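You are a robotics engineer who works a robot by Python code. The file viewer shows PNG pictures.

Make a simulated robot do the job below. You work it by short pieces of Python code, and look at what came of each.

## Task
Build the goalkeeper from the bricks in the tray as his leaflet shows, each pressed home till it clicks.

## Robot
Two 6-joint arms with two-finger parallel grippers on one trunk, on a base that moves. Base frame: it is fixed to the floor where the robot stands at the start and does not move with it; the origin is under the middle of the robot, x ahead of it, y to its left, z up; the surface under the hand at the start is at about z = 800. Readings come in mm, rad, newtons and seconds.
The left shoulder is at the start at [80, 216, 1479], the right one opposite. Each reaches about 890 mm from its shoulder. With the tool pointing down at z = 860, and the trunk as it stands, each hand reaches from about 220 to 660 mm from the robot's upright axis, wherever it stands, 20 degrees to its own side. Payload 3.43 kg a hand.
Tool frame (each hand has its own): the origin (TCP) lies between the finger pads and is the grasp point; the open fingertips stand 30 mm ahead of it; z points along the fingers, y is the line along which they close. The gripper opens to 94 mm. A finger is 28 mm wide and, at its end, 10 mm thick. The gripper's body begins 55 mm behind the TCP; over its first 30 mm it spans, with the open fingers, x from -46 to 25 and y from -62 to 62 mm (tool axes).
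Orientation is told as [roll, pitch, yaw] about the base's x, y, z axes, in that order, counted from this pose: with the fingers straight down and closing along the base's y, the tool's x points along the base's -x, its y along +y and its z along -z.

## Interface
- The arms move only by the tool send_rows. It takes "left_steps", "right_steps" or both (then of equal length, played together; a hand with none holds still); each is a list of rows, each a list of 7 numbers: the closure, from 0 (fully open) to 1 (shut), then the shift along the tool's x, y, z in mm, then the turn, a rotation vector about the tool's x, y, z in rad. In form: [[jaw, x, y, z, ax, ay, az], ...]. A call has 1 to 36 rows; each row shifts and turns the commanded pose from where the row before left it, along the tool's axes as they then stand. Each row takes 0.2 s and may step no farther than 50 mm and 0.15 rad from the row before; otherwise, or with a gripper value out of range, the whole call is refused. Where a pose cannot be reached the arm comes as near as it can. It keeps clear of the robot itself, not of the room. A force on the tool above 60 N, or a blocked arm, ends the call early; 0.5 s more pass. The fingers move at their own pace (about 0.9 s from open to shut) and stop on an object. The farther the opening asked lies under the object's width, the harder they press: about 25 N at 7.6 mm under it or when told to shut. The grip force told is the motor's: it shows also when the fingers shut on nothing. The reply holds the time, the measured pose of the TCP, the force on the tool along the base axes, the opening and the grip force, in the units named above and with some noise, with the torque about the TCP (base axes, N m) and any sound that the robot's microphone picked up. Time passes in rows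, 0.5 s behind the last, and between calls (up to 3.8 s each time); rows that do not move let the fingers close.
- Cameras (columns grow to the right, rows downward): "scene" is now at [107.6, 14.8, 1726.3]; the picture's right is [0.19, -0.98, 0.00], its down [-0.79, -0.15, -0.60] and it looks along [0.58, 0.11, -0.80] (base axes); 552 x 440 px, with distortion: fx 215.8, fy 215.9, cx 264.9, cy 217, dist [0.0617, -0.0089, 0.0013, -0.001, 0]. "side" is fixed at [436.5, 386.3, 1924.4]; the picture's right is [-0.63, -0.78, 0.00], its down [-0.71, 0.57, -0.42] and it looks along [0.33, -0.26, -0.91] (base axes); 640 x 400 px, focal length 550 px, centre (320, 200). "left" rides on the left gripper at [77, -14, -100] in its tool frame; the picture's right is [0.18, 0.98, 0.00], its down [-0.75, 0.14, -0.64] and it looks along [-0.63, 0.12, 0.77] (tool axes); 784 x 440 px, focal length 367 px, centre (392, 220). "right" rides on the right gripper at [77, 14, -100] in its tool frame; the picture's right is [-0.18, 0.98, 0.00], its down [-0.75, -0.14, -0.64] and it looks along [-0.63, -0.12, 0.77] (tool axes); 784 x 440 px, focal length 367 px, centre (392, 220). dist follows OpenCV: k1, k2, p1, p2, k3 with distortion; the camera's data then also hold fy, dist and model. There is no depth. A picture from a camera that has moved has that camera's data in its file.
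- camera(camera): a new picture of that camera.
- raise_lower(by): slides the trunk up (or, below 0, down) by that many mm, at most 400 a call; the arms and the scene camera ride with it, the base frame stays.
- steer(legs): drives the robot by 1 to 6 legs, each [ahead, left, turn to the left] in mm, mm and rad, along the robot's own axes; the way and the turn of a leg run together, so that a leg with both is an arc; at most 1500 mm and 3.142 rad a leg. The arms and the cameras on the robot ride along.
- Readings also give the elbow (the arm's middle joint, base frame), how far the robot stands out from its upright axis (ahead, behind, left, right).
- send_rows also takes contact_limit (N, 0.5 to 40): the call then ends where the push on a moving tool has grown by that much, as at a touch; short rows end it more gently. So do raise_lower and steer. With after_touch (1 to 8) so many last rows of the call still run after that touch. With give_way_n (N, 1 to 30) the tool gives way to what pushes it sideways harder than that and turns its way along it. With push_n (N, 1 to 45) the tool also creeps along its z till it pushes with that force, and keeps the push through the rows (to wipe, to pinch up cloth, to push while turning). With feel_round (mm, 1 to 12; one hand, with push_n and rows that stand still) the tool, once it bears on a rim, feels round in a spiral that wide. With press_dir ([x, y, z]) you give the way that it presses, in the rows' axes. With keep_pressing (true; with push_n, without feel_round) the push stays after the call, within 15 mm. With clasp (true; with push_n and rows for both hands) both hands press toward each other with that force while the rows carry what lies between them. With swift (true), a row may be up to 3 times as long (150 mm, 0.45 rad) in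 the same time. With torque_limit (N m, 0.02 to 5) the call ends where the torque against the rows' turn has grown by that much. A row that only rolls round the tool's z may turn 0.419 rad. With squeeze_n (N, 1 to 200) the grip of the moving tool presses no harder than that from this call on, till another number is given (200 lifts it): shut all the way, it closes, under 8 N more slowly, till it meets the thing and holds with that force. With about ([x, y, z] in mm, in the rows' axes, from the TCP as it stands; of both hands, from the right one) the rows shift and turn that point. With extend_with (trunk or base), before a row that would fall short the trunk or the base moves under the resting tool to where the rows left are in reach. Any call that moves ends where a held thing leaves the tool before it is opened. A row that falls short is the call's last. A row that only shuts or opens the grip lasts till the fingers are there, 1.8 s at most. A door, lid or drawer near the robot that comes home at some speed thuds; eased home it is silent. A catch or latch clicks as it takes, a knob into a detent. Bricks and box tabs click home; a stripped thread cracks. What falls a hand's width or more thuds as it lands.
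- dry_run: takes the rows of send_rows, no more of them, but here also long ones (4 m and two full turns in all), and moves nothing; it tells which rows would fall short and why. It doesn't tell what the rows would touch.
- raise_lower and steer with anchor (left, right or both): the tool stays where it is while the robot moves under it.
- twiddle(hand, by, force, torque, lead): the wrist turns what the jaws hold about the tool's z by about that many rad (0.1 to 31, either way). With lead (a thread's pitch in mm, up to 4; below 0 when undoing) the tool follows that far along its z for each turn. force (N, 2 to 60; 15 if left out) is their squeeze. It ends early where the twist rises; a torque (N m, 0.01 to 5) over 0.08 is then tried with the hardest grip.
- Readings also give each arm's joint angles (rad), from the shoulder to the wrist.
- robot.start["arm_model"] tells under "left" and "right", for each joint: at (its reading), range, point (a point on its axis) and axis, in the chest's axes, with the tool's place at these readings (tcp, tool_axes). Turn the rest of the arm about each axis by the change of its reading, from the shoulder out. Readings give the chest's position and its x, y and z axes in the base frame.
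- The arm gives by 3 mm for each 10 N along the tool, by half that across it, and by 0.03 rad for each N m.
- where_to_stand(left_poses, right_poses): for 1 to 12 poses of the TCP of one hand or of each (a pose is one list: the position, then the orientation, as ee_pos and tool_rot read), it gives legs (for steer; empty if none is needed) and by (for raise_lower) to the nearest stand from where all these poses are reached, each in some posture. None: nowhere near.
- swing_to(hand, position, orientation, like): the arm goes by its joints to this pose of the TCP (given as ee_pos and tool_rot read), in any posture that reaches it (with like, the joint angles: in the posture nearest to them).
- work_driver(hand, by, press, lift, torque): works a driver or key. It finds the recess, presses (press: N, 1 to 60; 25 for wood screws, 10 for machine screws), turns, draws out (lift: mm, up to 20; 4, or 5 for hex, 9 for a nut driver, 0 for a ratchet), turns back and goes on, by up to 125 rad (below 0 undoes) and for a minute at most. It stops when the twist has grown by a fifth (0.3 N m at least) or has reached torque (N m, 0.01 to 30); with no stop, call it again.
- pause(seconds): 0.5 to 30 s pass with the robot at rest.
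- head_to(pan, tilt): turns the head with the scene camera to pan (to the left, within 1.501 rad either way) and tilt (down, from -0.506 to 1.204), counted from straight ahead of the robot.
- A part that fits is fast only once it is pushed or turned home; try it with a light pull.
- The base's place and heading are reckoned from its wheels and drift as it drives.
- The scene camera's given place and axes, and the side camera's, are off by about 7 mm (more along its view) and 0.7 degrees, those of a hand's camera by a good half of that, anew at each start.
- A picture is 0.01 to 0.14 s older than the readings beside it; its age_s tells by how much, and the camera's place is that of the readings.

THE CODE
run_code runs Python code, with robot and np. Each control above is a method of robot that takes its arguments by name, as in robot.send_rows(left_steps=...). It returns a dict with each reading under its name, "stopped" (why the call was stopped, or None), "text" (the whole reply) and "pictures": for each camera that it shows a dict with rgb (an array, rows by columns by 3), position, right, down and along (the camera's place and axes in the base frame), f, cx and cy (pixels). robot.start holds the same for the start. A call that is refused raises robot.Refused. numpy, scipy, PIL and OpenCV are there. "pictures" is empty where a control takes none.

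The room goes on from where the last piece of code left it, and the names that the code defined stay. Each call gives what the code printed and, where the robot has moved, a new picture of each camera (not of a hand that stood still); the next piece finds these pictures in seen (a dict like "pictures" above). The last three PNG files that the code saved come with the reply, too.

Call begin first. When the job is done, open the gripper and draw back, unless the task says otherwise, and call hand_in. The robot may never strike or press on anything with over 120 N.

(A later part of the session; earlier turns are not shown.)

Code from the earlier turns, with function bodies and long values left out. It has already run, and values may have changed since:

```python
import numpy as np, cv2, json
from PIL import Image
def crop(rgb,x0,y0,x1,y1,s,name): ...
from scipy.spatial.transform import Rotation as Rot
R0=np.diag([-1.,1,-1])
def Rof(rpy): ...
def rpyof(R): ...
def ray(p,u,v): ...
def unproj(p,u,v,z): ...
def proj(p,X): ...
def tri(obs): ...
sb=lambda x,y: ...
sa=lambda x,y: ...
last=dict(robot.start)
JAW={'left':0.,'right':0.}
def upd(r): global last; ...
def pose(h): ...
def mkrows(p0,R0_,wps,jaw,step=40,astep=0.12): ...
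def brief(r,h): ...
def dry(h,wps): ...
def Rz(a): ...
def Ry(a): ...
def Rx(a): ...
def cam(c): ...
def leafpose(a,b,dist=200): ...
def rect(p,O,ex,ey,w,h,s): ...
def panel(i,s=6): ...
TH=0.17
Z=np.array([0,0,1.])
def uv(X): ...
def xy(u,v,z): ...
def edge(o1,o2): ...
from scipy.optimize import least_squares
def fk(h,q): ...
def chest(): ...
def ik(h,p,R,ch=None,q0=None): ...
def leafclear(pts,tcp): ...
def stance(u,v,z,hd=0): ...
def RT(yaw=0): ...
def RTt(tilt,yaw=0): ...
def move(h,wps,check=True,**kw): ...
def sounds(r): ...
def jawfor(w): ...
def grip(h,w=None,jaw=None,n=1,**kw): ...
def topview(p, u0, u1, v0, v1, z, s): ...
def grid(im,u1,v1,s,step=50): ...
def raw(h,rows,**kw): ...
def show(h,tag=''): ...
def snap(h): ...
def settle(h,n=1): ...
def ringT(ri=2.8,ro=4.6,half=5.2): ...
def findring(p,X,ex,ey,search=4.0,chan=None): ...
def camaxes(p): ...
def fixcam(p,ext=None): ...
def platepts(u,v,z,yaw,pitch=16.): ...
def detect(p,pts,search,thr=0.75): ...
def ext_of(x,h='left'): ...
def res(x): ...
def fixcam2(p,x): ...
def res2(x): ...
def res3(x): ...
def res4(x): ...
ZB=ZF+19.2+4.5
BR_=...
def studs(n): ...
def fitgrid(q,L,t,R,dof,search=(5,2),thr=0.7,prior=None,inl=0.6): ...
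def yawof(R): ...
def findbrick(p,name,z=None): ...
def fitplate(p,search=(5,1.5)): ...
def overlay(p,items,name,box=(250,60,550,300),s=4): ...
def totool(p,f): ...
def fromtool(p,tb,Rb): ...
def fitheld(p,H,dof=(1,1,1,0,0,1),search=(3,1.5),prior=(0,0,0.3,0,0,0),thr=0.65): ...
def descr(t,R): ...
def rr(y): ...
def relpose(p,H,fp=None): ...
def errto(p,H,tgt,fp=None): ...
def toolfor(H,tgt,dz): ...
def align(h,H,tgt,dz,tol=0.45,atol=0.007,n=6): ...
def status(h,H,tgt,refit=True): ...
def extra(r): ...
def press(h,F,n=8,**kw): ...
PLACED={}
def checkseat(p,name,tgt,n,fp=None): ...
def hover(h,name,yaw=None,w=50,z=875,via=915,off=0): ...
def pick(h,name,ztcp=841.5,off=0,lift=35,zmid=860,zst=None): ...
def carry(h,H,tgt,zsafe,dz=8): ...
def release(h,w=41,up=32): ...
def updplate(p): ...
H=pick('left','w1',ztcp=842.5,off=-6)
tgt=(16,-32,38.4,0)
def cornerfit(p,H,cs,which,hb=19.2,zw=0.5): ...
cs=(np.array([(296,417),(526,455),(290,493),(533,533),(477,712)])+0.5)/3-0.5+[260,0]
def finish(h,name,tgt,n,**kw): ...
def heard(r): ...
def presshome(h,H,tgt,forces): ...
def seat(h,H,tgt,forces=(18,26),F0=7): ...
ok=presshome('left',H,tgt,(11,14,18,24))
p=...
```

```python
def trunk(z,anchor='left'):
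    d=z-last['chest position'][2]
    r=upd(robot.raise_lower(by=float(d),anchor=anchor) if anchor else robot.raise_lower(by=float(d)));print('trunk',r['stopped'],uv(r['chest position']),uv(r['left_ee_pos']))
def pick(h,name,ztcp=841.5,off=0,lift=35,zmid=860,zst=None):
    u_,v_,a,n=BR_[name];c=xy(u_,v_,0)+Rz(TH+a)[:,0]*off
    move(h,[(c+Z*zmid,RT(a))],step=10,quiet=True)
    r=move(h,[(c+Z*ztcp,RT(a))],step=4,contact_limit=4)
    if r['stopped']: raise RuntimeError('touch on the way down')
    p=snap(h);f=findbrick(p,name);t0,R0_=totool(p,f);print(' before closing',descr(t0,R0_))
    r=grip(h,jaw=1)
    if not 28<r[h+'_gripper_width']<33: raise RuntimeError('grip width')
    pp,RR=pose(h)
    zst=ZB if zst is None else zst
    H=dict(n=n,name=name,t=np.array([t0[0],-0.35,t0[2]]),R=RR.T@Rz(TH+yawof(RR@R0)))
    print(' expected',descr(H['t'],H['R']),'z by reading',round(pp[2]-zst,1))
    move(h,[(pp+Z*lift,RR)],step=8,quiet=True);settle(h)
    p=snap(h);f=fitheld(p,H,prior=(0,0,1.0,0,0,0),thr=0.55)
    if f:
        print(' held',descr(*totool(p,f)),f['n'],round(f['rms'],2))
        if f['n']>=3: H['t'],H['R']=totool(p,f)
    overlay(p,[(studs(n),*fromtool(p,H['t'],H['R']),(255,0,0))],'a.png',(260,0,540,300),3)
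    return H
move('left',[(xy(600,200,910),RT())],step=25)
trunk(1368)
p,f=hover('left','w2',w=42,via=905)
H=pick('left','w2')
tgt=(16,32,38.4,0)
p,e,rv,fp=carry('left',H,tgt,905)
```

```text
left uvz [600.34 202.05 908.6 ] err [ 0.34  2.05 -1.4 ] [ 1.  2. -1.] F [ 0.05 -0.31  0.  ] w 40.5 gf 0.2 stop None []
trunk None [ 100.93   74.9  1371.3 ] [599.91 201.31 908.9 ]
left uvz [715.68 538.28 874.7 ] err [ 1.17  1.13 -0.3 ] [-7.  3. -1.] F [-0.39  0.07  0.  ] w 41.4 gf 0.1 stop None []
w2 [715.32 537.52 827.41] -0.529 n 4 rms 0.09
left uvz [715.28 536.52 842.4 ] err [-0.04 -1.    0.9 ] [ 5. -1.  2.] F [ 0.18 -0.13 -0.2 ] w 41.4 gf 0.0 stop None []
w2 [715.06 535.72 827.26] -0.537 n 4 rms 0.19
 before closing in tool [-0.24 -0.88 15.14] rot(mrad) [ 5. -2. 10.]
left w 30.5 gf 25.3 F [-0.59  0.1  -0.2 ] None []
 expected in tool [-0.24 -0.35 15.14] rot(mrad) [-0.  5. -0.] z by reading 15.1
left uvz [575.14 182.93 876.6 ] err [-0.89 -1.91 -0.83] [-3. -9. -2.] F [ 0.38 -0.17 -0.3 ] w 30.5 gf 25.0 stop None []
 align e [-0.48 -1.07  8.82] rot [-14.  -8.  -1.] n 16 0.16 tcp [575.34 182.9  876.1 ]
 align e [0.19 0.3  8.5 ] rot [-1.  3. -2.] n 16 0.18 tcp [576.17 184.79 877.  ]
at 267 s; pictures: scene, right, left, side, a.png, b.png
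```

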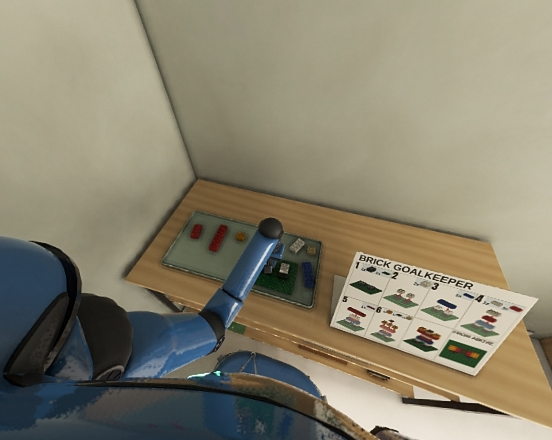

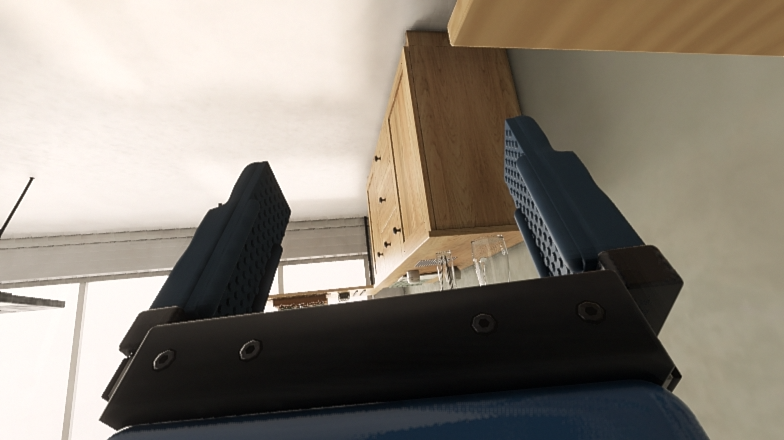

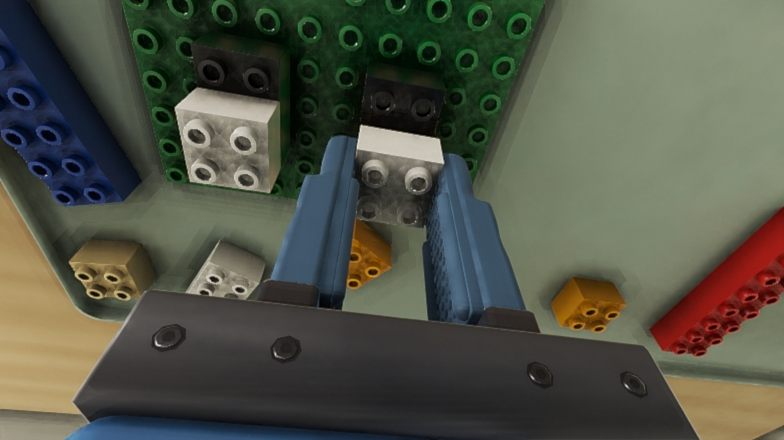

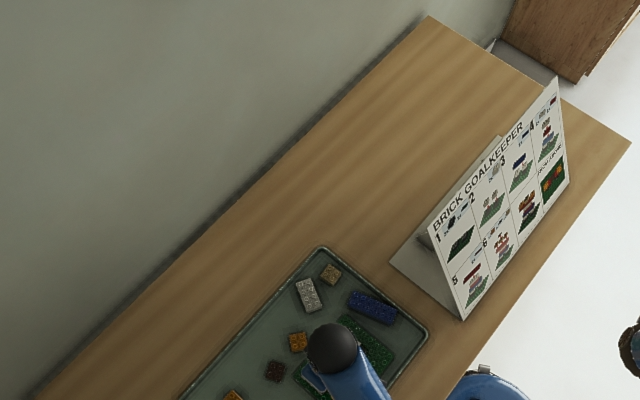

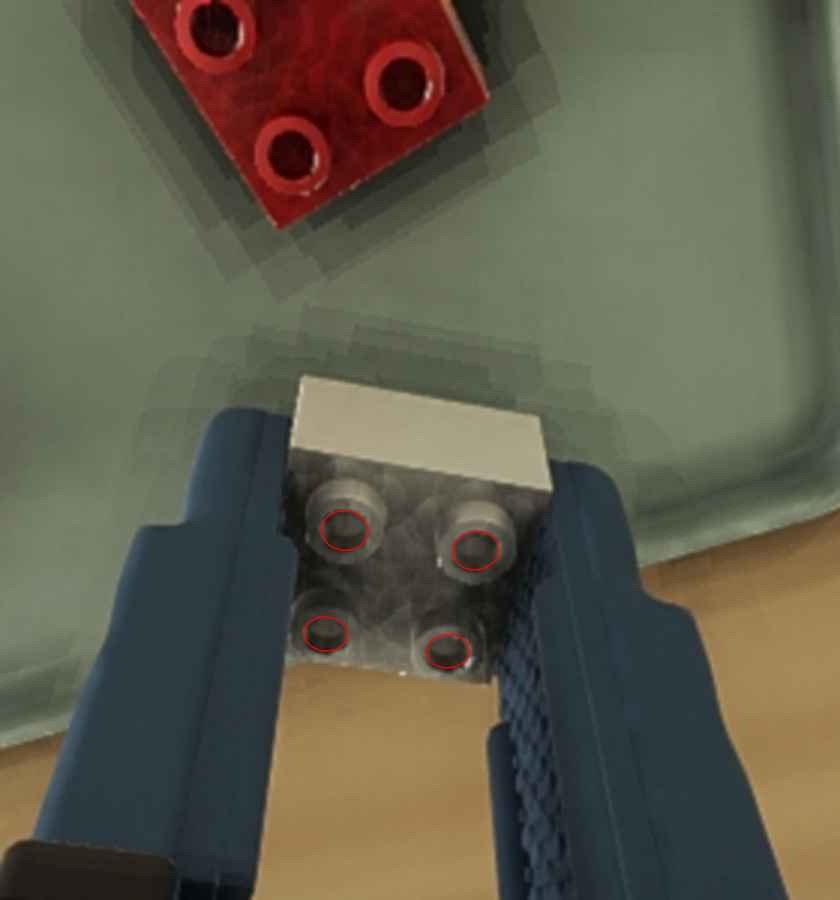

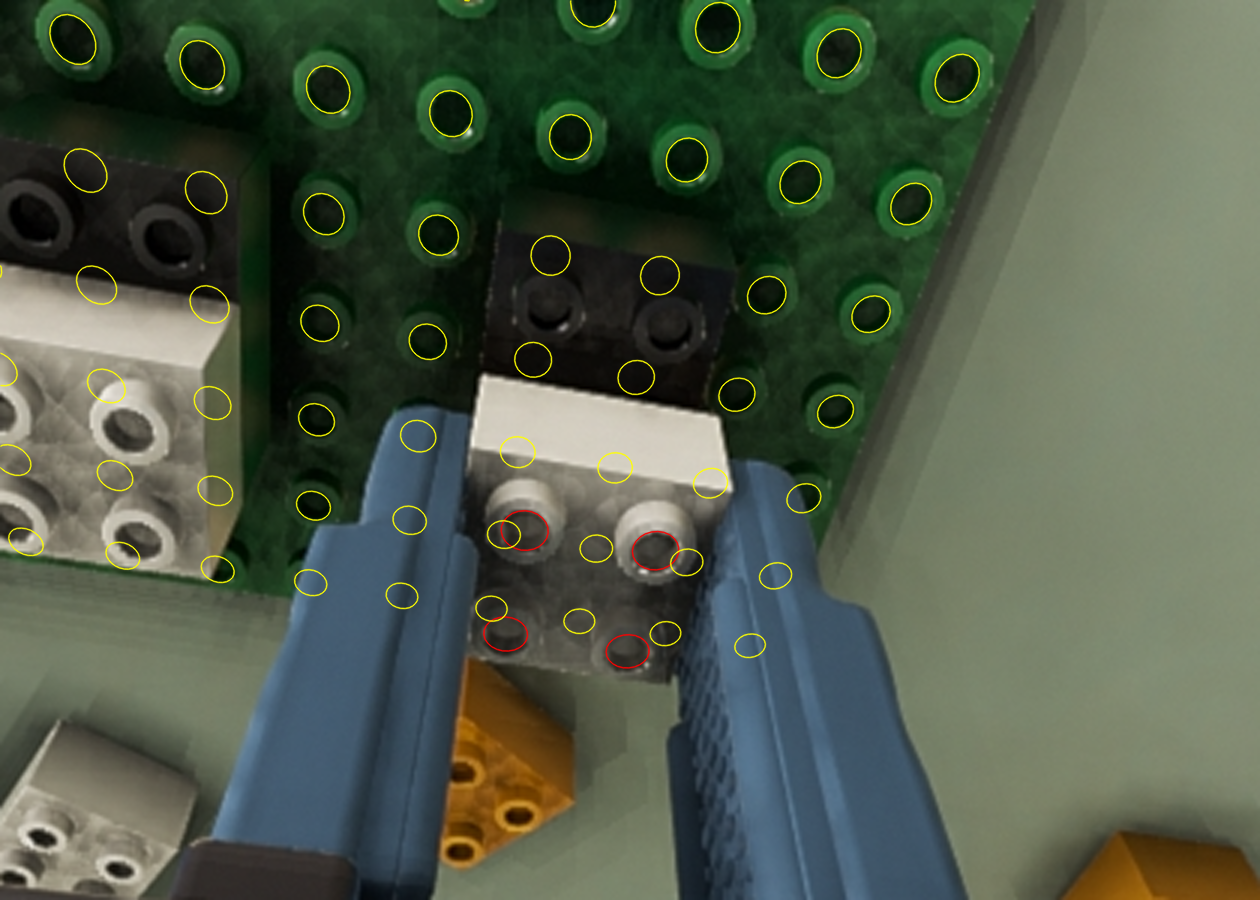

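```python
ok=seat('left',H,tgt,forces=(12,16,22));print(ok)
if ok:
    p=finish('left','w2',tgt,2)
    p,f=hover('left','blue',w=40,via=905)
    print(last['left_joint angles'], leafclear(ik('left',xy(591,28,842),RT(0.29))[2],xy(591,28,842)))
    Image.fromarray(grid(topview(fixcam(p),520,660,-30,110,814,6),660,110,6,10)).save('b.png')
```

```text
left uvz [577.41 183.76 870.3 ] err [ 1.24 -1.03  6.3 ] [0. 0. 0.] F [-0.3  -0.56  0.3 ] w 30.5 gf 25.3 stop stopped in row 8 (left hand): the force on the tool changed by as much as was asked; the c []
 status e [0.67 0.65 3.3 ] rot [-1.  5. -2.] plate [561.71 151.19 813.01] 0.0158 n 16
press 7 [575.7  183.85 870.1 ] F [-0.99 -0.44  7.1 ] T [-0.05, 0.03, -0.02] w 30.5 []
 status e [ 0.43 -0.14  1.73] rot [-3.  2. -2.] plate [560.17 152.01 814.42] 0.0164 n 17
press 12 [577.6  184.24 867.  ] F [ 0.23 -1.05 11.4 ] T [-0.04, 0.1, -0.01] w 30.5 []
 status e [ 0.44 -0.16 -0.83] rot [-2.  2. -2.] plate [562.05 152.36 813.9 ] 0.0155 n 16
press 16 [577.6  184.24 866.9 ] F [-1.45 -0.16 15.4 ] T [-0.12, 0.11, 0.01] w 30.5 []
 status e [ 0.49 -0.1  -0.95] rot [-4.  4. -2.] plate [562.09 152.26 813.89] 0.0166 n 17
press 22 [577.71 184.32 866.6 ] F [-1.79  0.81 21.6 ] T [-0.17, 0.2, -0.01] w 30.7 ['heard: click']
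 status e [ 0.53 -0.   -1.27] rot [-5.  5. -2.] plate [562.11 152.09 814.  ] 0.0171 n 15
True
press 2 [577.81 184.3  866.6 ] F [0.91 1.16 3.4 ] T [-0.11, 0.07, 0.0] w 30.7 []
 open 40.5 [576.04 184.61 865.8 ] [ 0.24 -0.35  0.3 ] []
left uvz [576.07 184.8  898.7 ] err [0.03 0.2  0.9 ] [0. 0. 0.] F [-0.18  0.13 -0.4 ] w 40.5 gf 0.1 stop None []
[]
 seat w2 [-0.03 -0.13  0.06] yaw 1 n 4 0.09 plate [560.95 152.47 814.7 ] 0.018
left uvz [591.47  28.04 872.4 ] err [ 0.01  0.01 -2.6 ] [ 3. -0.  2.] F [ 0.56  0.31 -0.2 ] w 40.5 gf 0.1 stop None []
blue [591.11  29.27 825.4 ] 0.29 n 12 rms 0.14
[-0.565, 0.379, 0.0, 1.408, -0.005, -1.789, 0.864] [251.  98.  98.]
at 282 s; pictures: scene, left, side, a.png, b.png
```

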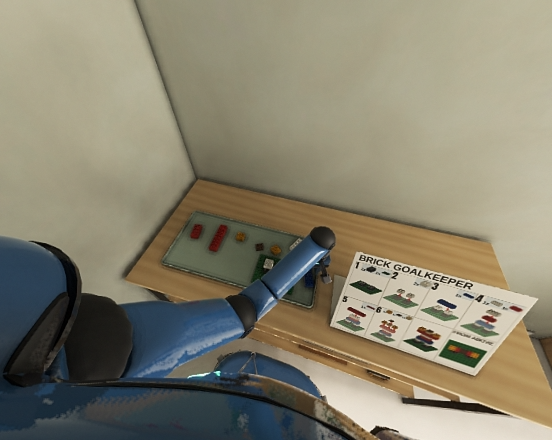

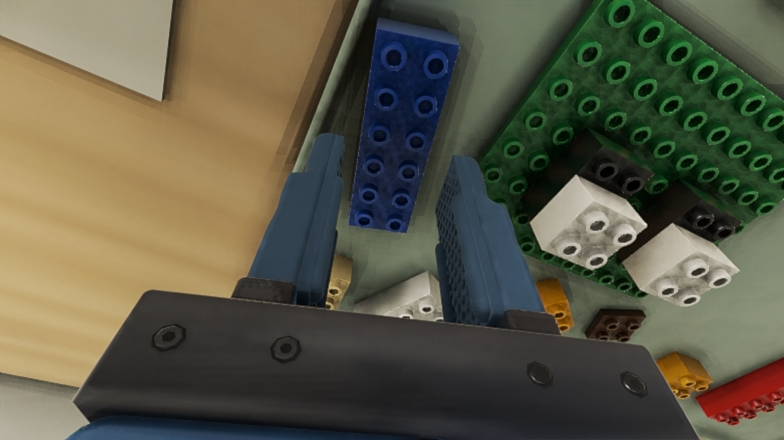

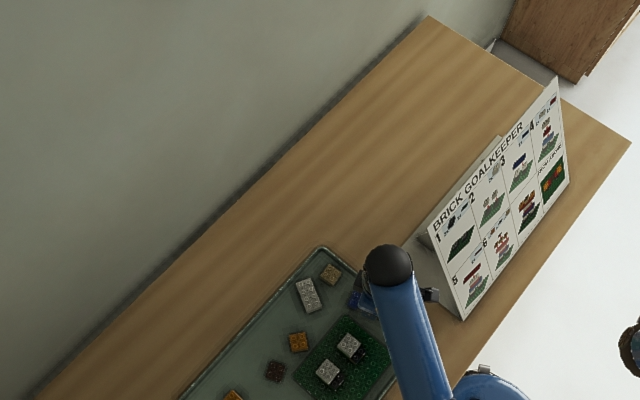

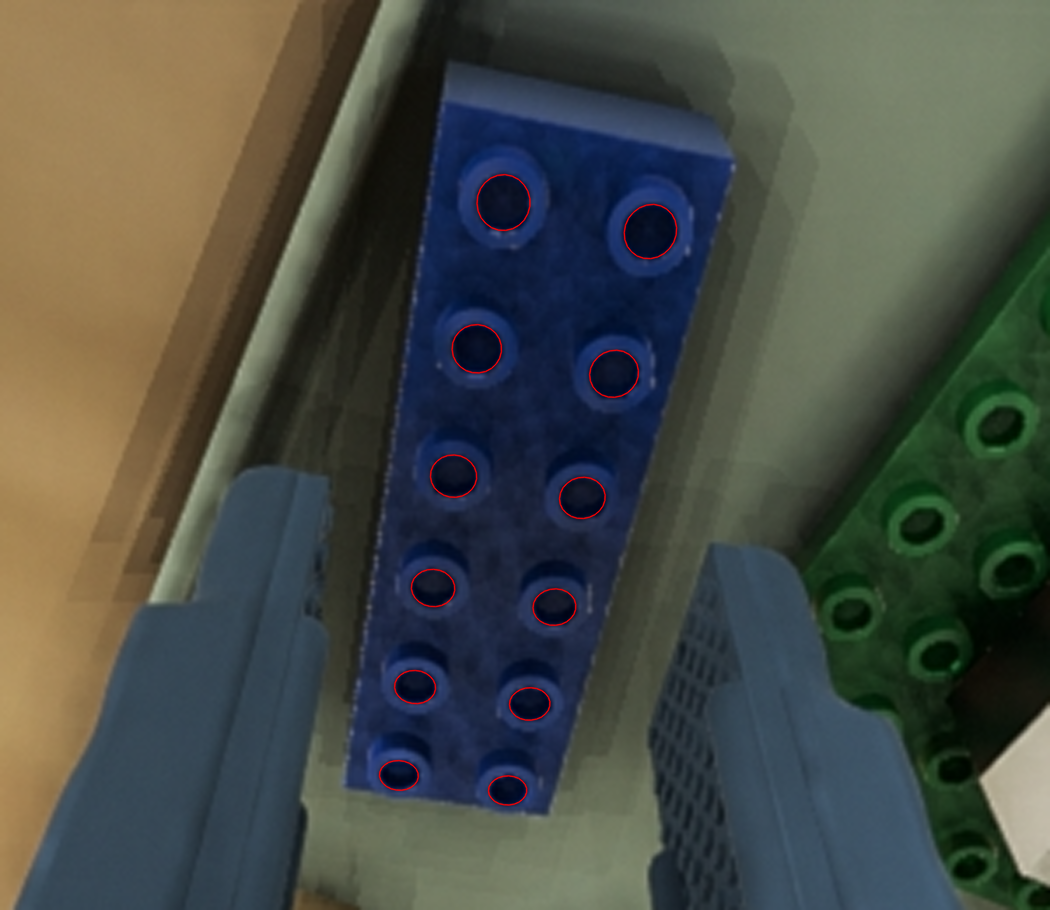

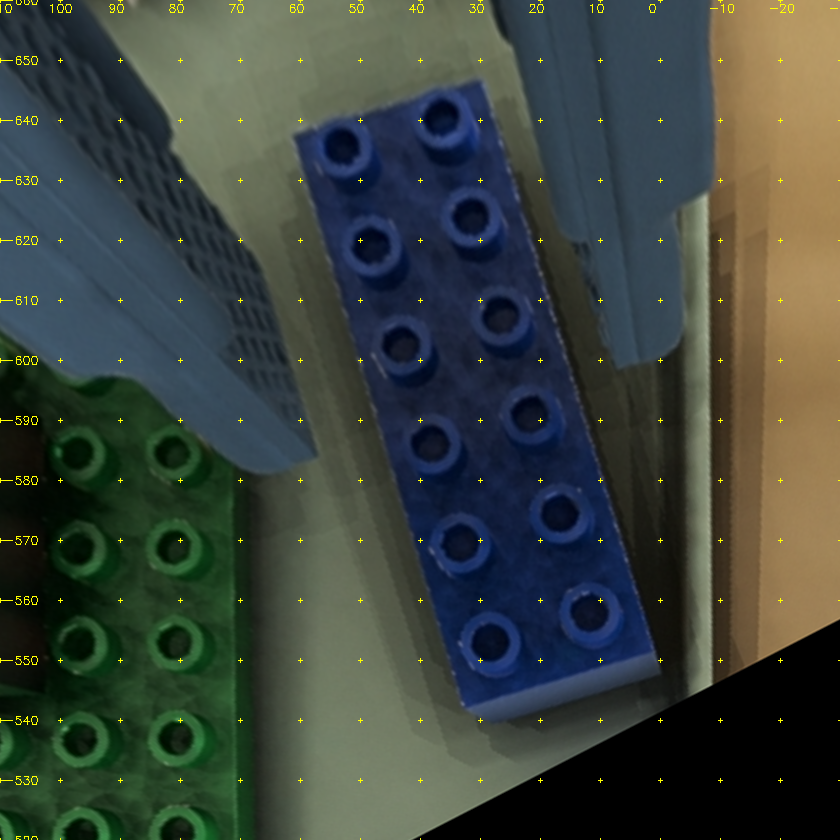

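```python
grip('left',w=50);grip('left',w=38.5)
BR_['blue'][1]+=0.6
H=pick('left','blue',ztcp=843,off=1,lift=45)
tgt=(16,0,57.6,-np.pi/2)
trunk(1410,anchor=None)
p,e,rv,fp=carry('left',H,tgt,925)
```

```text
left w 49.4 gf 0.0 F [-0.03 -0.2   0.3 ] None []
left w 38.5 gf 0.1 F [-0.15  0.33  0.3 ] None []
left uvz [591.92  29.48 841.1 ] err [-0.15 -0.67 -1.9 ] [-1. -0. -4.] F [-0.05 -0.3  -0.5 ] w 38.5 gf 0.1 stop None []
blue [591.42  27.53 825.5 ] 0.291 n 12 rms 0.22
 before closing in tool [ 1.03 -1.71 15.6 ] rot(mrad) [-1. -0. -5.]
left w 30.6 gf 25.5 F [ 0.67 -1.43  0.9 ] None []
 expected in tool [ 1.03 -0.35 15.6 ] rot(mrad) [2. 1. 0.] z by reading 14.3
 held in tool [ 0.94 -0.33 15.39] rot(mrad) [ 2.  1. -2.] 12 0.3
trunk None [ 101.43   74.31 1410.6 ] [591.02  30.14 925.8 ]
left uvz [577.41 151.8  897.6 ] err [ 0.14 -0.04  0.71] [ 2. -2. -3.] F [ 1.07  0.93 -0.1 ] w 30.8 gf 25.0 stop None []
 align e [ 0.19 -0.32  9.61] rot [-2.  7. -2.] n 24 0.14 tcp [577.5  151.78 897.1 ]
 align e [ 0.23 -0.3   8.14] rot [-4.  6. -2.] n 22 0.14 tcp [576.54 150.33 896.1 ]
 held now in tool [ 0.79 -0.36 15.31] rot(mrad) [ 2.  1. -3.] 12 0.32
at 296 s; pictures: scene, right, left, side, a.png, b.png
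```

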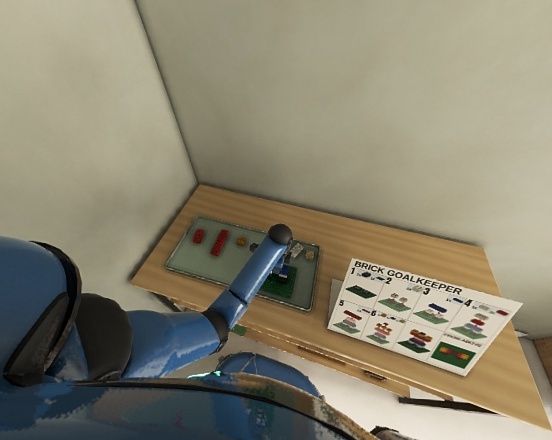

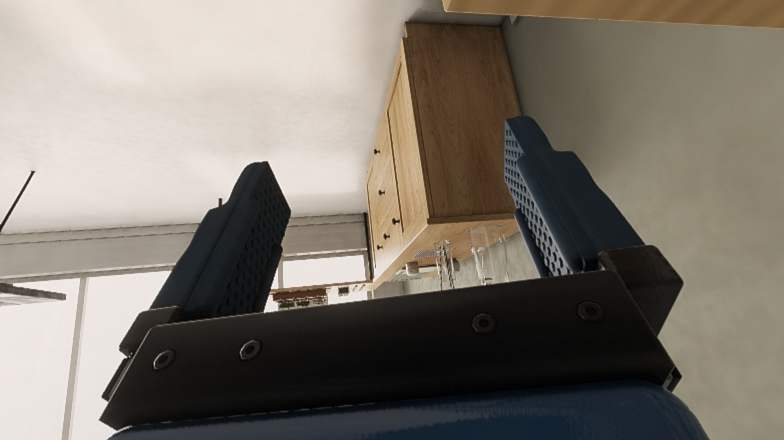

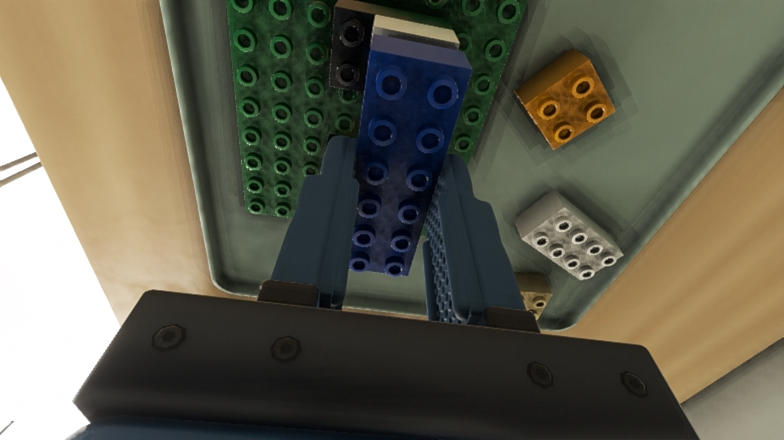

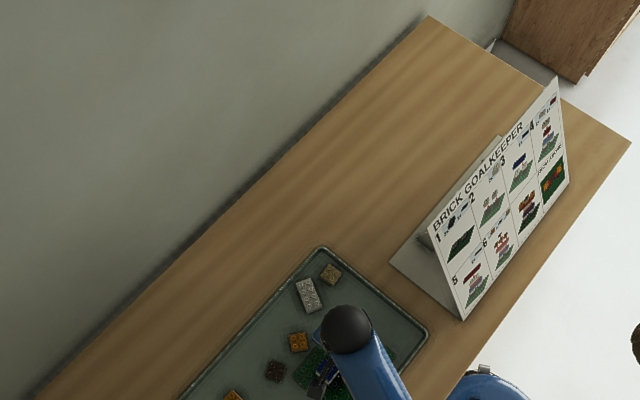

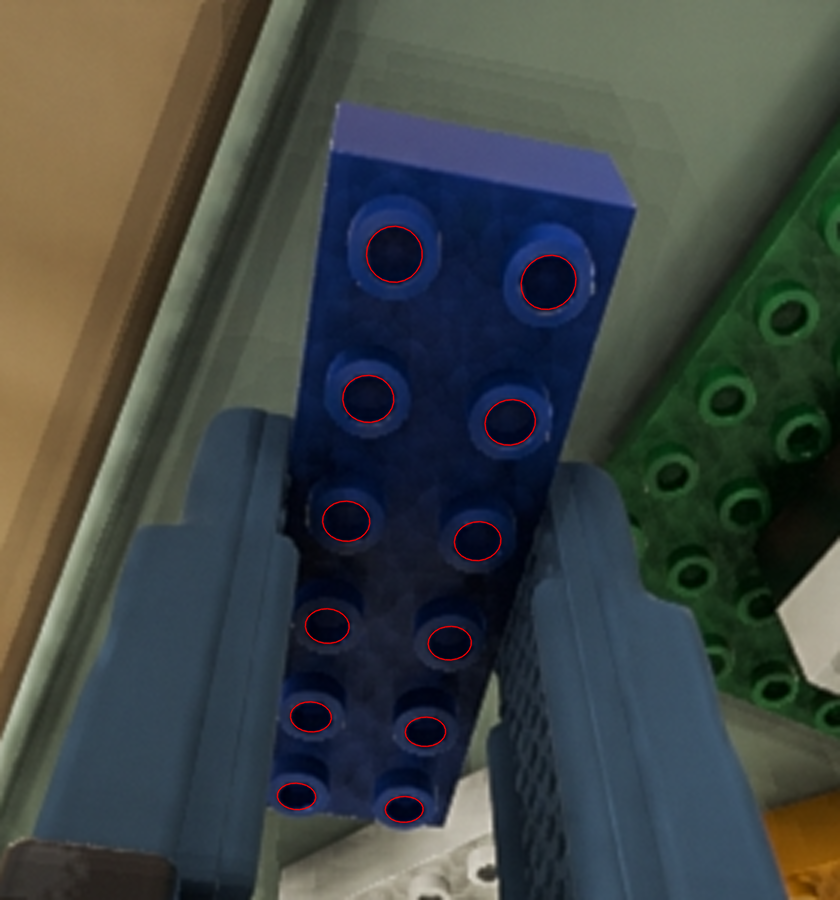

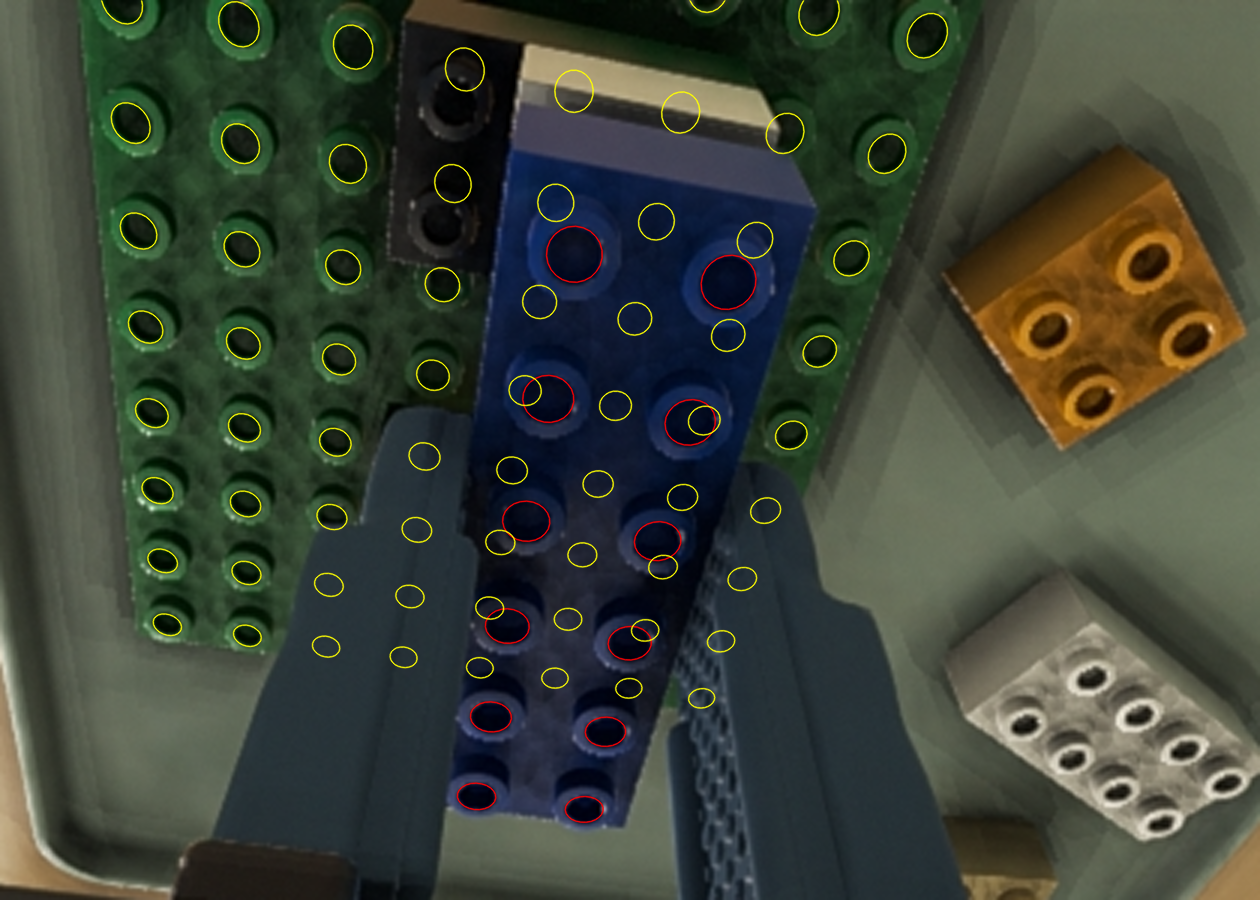

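```python
ok=seat('left',H,tgt,forces=(18,24,30,36),F0=8);print(ok)
if ok:
    r=press('left',32,n=8);p,fp,e=status('left',H,tgt)
```

```text
left uvz [577.22 151.33 891.7 ] err [0.68 1.   8.6 ] [2. 2. 0.] F [0.83 0.67 0.4 ] w 30.8 gf 25.4 stop stopped in row 8 (left hand): the force on the tool changed by as much as was asked; the c []
 status e [ 0.63 -0.48  3.99] rot [-2.  7. -1.] plate [560.87 152.71 814.57] 0.0163 n 25
press 8 [577.22 151.33 891.7 ] F [-1.33  1.14  7.5 ] T [0.07, 0.03, 0.0] w 30.8 []
 status e [ 0.6  -0.52  3.95] rot [-1.  6. -2.] plate [560.98 152.7  814.59] 0.0166 n 25
NOT ENTERED
False
at 300 s; pictures: scene, left, side
```

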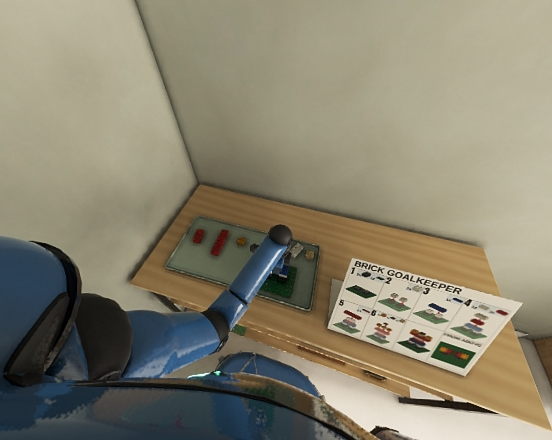

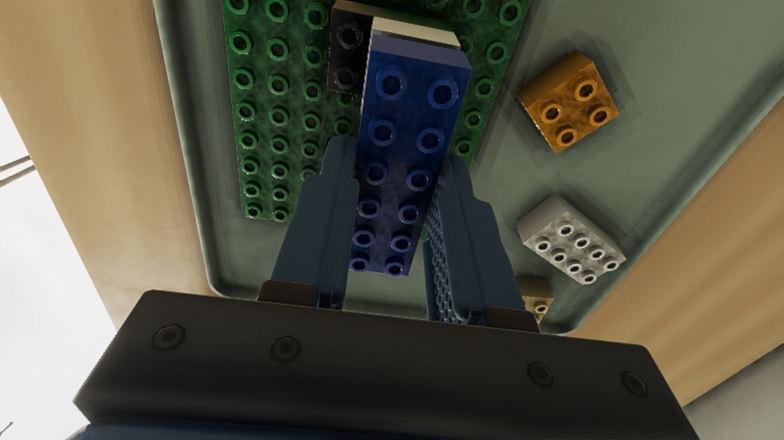

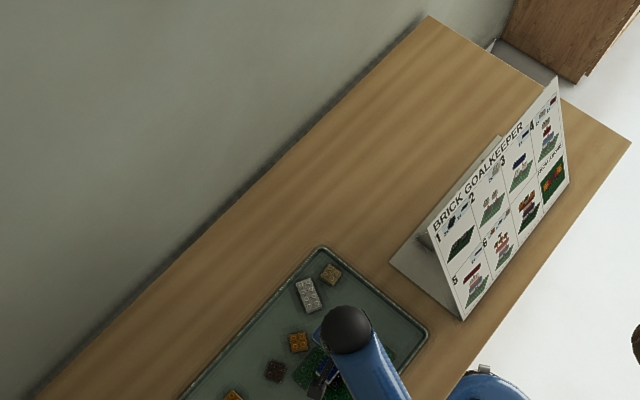

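```python
def nudge(h,d,F=4,n=4):
    pp,RR=pose(h);dl=RR.T@d/2
    r=raw(h,[[JAW[h],*map(float,dl),0,0,0]]*2+[[JAW[h],0,0,0,0,0,0]]*n,push_n=F)
    print('nudge',uv(d),uv(r[h+'_ee_pos']),'F',uv(r[h+'_ft_force']),extra(r));return r
r=nudge('left',xy(-0.8,0.6,0))
p,fp,e=status('left',H,tgt,False)
if e[2]>3.4 and np.abs(e[:2]).max()>0.3:
    r=nudge('left',xy(-e[0]*1.2,-e[1]*1.2,0));p,fp,e=status('left',H,tgt,False)
crop(p['rgb'],320,0,500,120,7,'a.png')
```

```text
nudge [-0.8  0.6  0. ] [576.28 150.57 889.4 ] F [0.94 0.75 3.4 ] []
 status e [-0.12  0.17  3.21] rot [-2.  4. -0.] plate [560.62 151.37 813.08] 0.0154 n 25
at 301 s; pictures: scene, side, a.png
```

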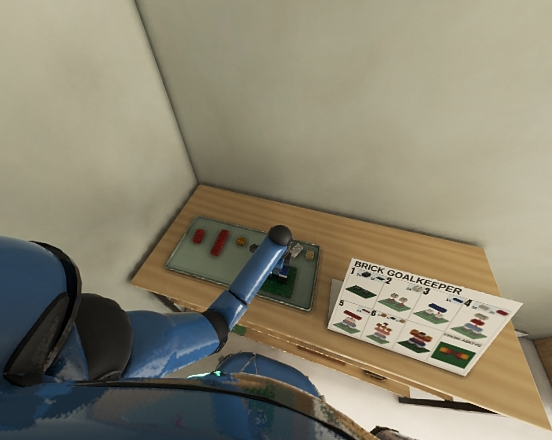

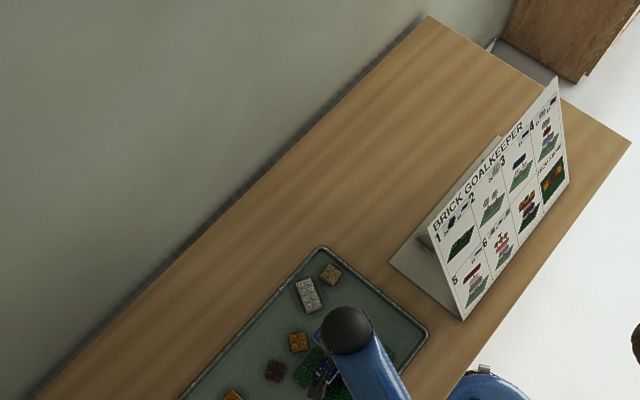

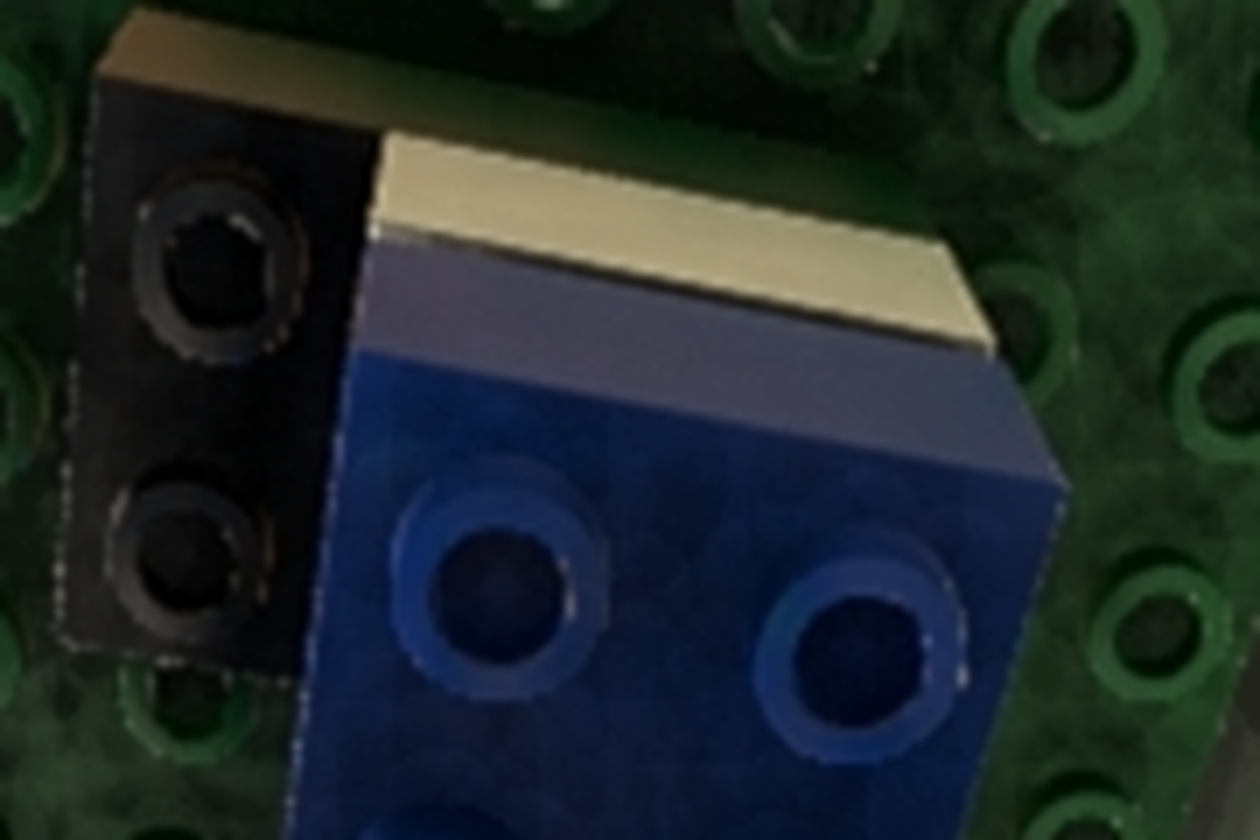

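```python
ok=presshome('left',H,tgt,(16,24,30,36));print(ok)
if ok:
    r=press('left',34,n=8);p,fp,e=status('left',H,tgt)
```

```text
press 16 [576.35 151.58 889.1 ] F [-1.38 -0.37 15.3 ] T [0.02, 0.06, 0.02] w 30.8 []
 status e [-0.15  0.19  2.62] rot [-3. -1. -1.] plate [560.96 152.42 813.33] 0.0146 n 25
press 24 [576.22 151.4  886.5 ] F [-3.63  0.72 23.  ] T [0.01, 0.21, 0.01] w 30.8 ['heard: click']
 status e [-0.2   0.2  -0.15] rot [-4. -1. -0.] plate [560.75 152.28 813.53] 0.0143 n 24
True
press 34 [576.83 150.78 886.6 ] F [-3.67  1.65 33.7 ] T [0.04, 0.22, 0.02] w 30.5 []
 status e [-0.12  0.15 -0.92] rot [-5. -4. -0.] plate [561.26 151.52 814.4 ] 0.0152 n 25
  held in tool [ 0.76 -0.28 14.68] rot(mrad) [ 2.  1. -2.] 12 0.27 -> e [-0.07 -0.02 -0.21]
at 307 s; pictures: scene, left, side
```

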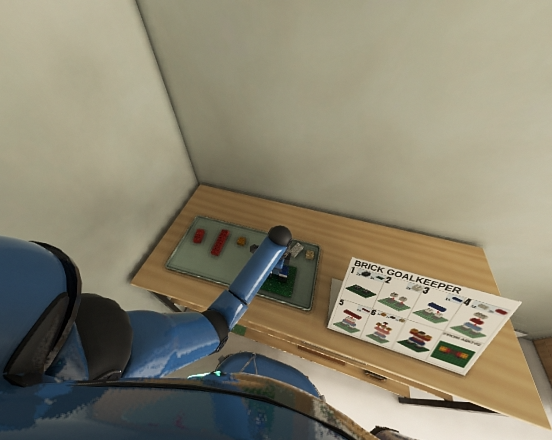

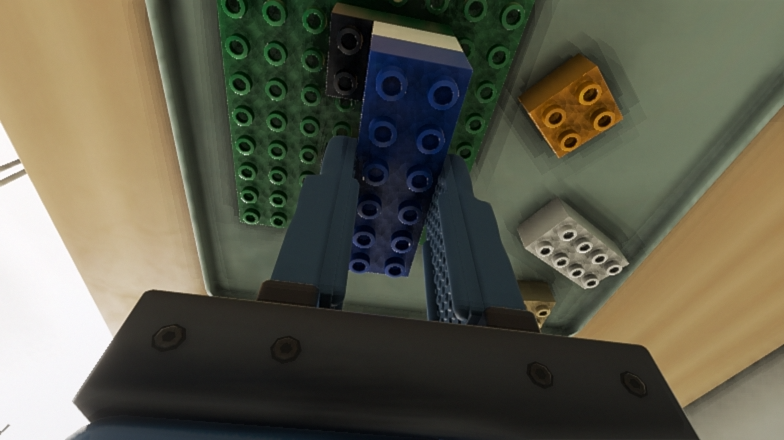

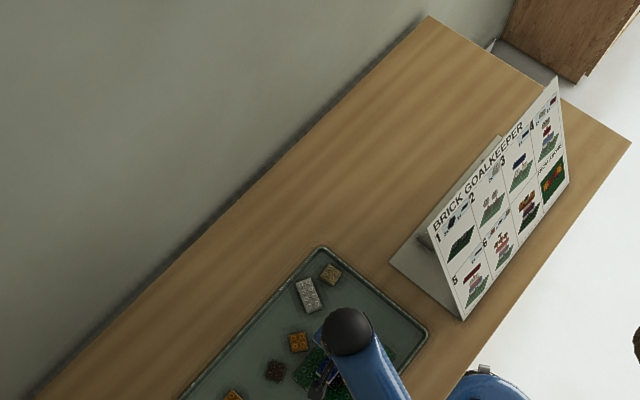

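```python
def checktilt(p,name):
    tgt,n=PLACED[name];fp=fitplate(p)
    f=fitgrid(fixcam(p),studs(n),fp['t']+fp['R']@np.array(tgt[:3]),fp['R']@Rz(tgt[3]),[1]*6,search=(3,1.5),thr=0.65,inl=0.8)
    print(' tilt',name,fp['R'].T@(f['t']-fp['t'])-np.array(tgt[:3]),np.round(1000*Rot.from_matrix(fp['R'].T@f['R']@Rz(tgt[3]).T).as_rotvec(),1),f['n'],round(f['rms'],2))
p=finish('left','blue',tgt,6,up=36);checktilt(p,'blue')
p,f=hover('left','r24',w=46,via=925)
H=pick('left','r24')
tgt=(16,0,76.8,-np.pi/2)
p,e,rv,fp=carry('left',H,tgt,930)
```

```text
press 2 [576.92 150.77 886.7 ] F [-0.23 -0.77  1.8 ] T [0.0, -0.12, 0.01] w 30.5 []
 open 40.7 [575.03 152.72 884.8 ] [0.25 0.26 1.4 ] []
left uvz [575.72 152.6  923.3 ] err [ 0.69 -0.12  2.5 ] [0. 0. 0.] F [-0.3   0.05  0.2 ] w 40.7 gf 0.1 stop None []
[]
 seat blue [-0.1   0.15  0.13] yaw 1 n 12 0.09 plate [561.46 152.86 815.4 ] 0.0159
 tilt blue [-0.13  0.27  0.4 ] [ 4.1 -3.5  1.7] 12 0.07
left uvz [646.64 543.33 874.7 ] err [ 0.77  0.31 -0.3 ] [ 0. -1. -3.] F [-0.03 -0.2  -0.2 ] w 45.6 gf 0.1 stop None []
r24 [645.02 543.33 827.59] 0.183 n 8 rms 0.08
left uvz [644.67 543.06 843.2 ] err [-0.35 -0.26  1.7 ] [1. 0. 2.] F [-0.31 -0.05 -0.3 ] w 45.6 gf 0.1 stop None []
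r24 [644.86 541.74 827.64] 0.184 n 8 rms 0.21
 before closing in tool [ 0.05 -1.35 15.55] rot(mrad) [ 1. -0.  1.]
left w 30.8 gf 25.0 F [-0.59 -0.51  0.3 ] None []
 expected in tool [ 0.05 -0.35 15.55] rot(mrad) [ 1.  0. -0.] z by reading 16.5
 held in tool [-0.15 -0.52 15.45] rot(mrad) [ 1.  0. -5.] 6 0.35
left uvz [577.28 154.05 914.9 ] err [-0.68  0.78 -1.26] [-8. -5. -2.] F [ 0.67 -0.22  0.1 ] w 30.6 gf 24.8 stop None []
 align e [0.55 1.46 9.28] rot [-10.   5.  -1.] n 23 0.13 tcp [577.45 153.82 914.9 ]
 align e [-0.04 -0.09  8.13] rot [ 1. -0. -0.] n 24 0.14 tcp [575.62 153.22 913.5 ]
 held now in tool [-0.47 -0.38 15.61] rot(mrad) [ 1.  0. -2.] 8 0.37
at 327 s; pictures: scene, left, side, a.png, b.png
```

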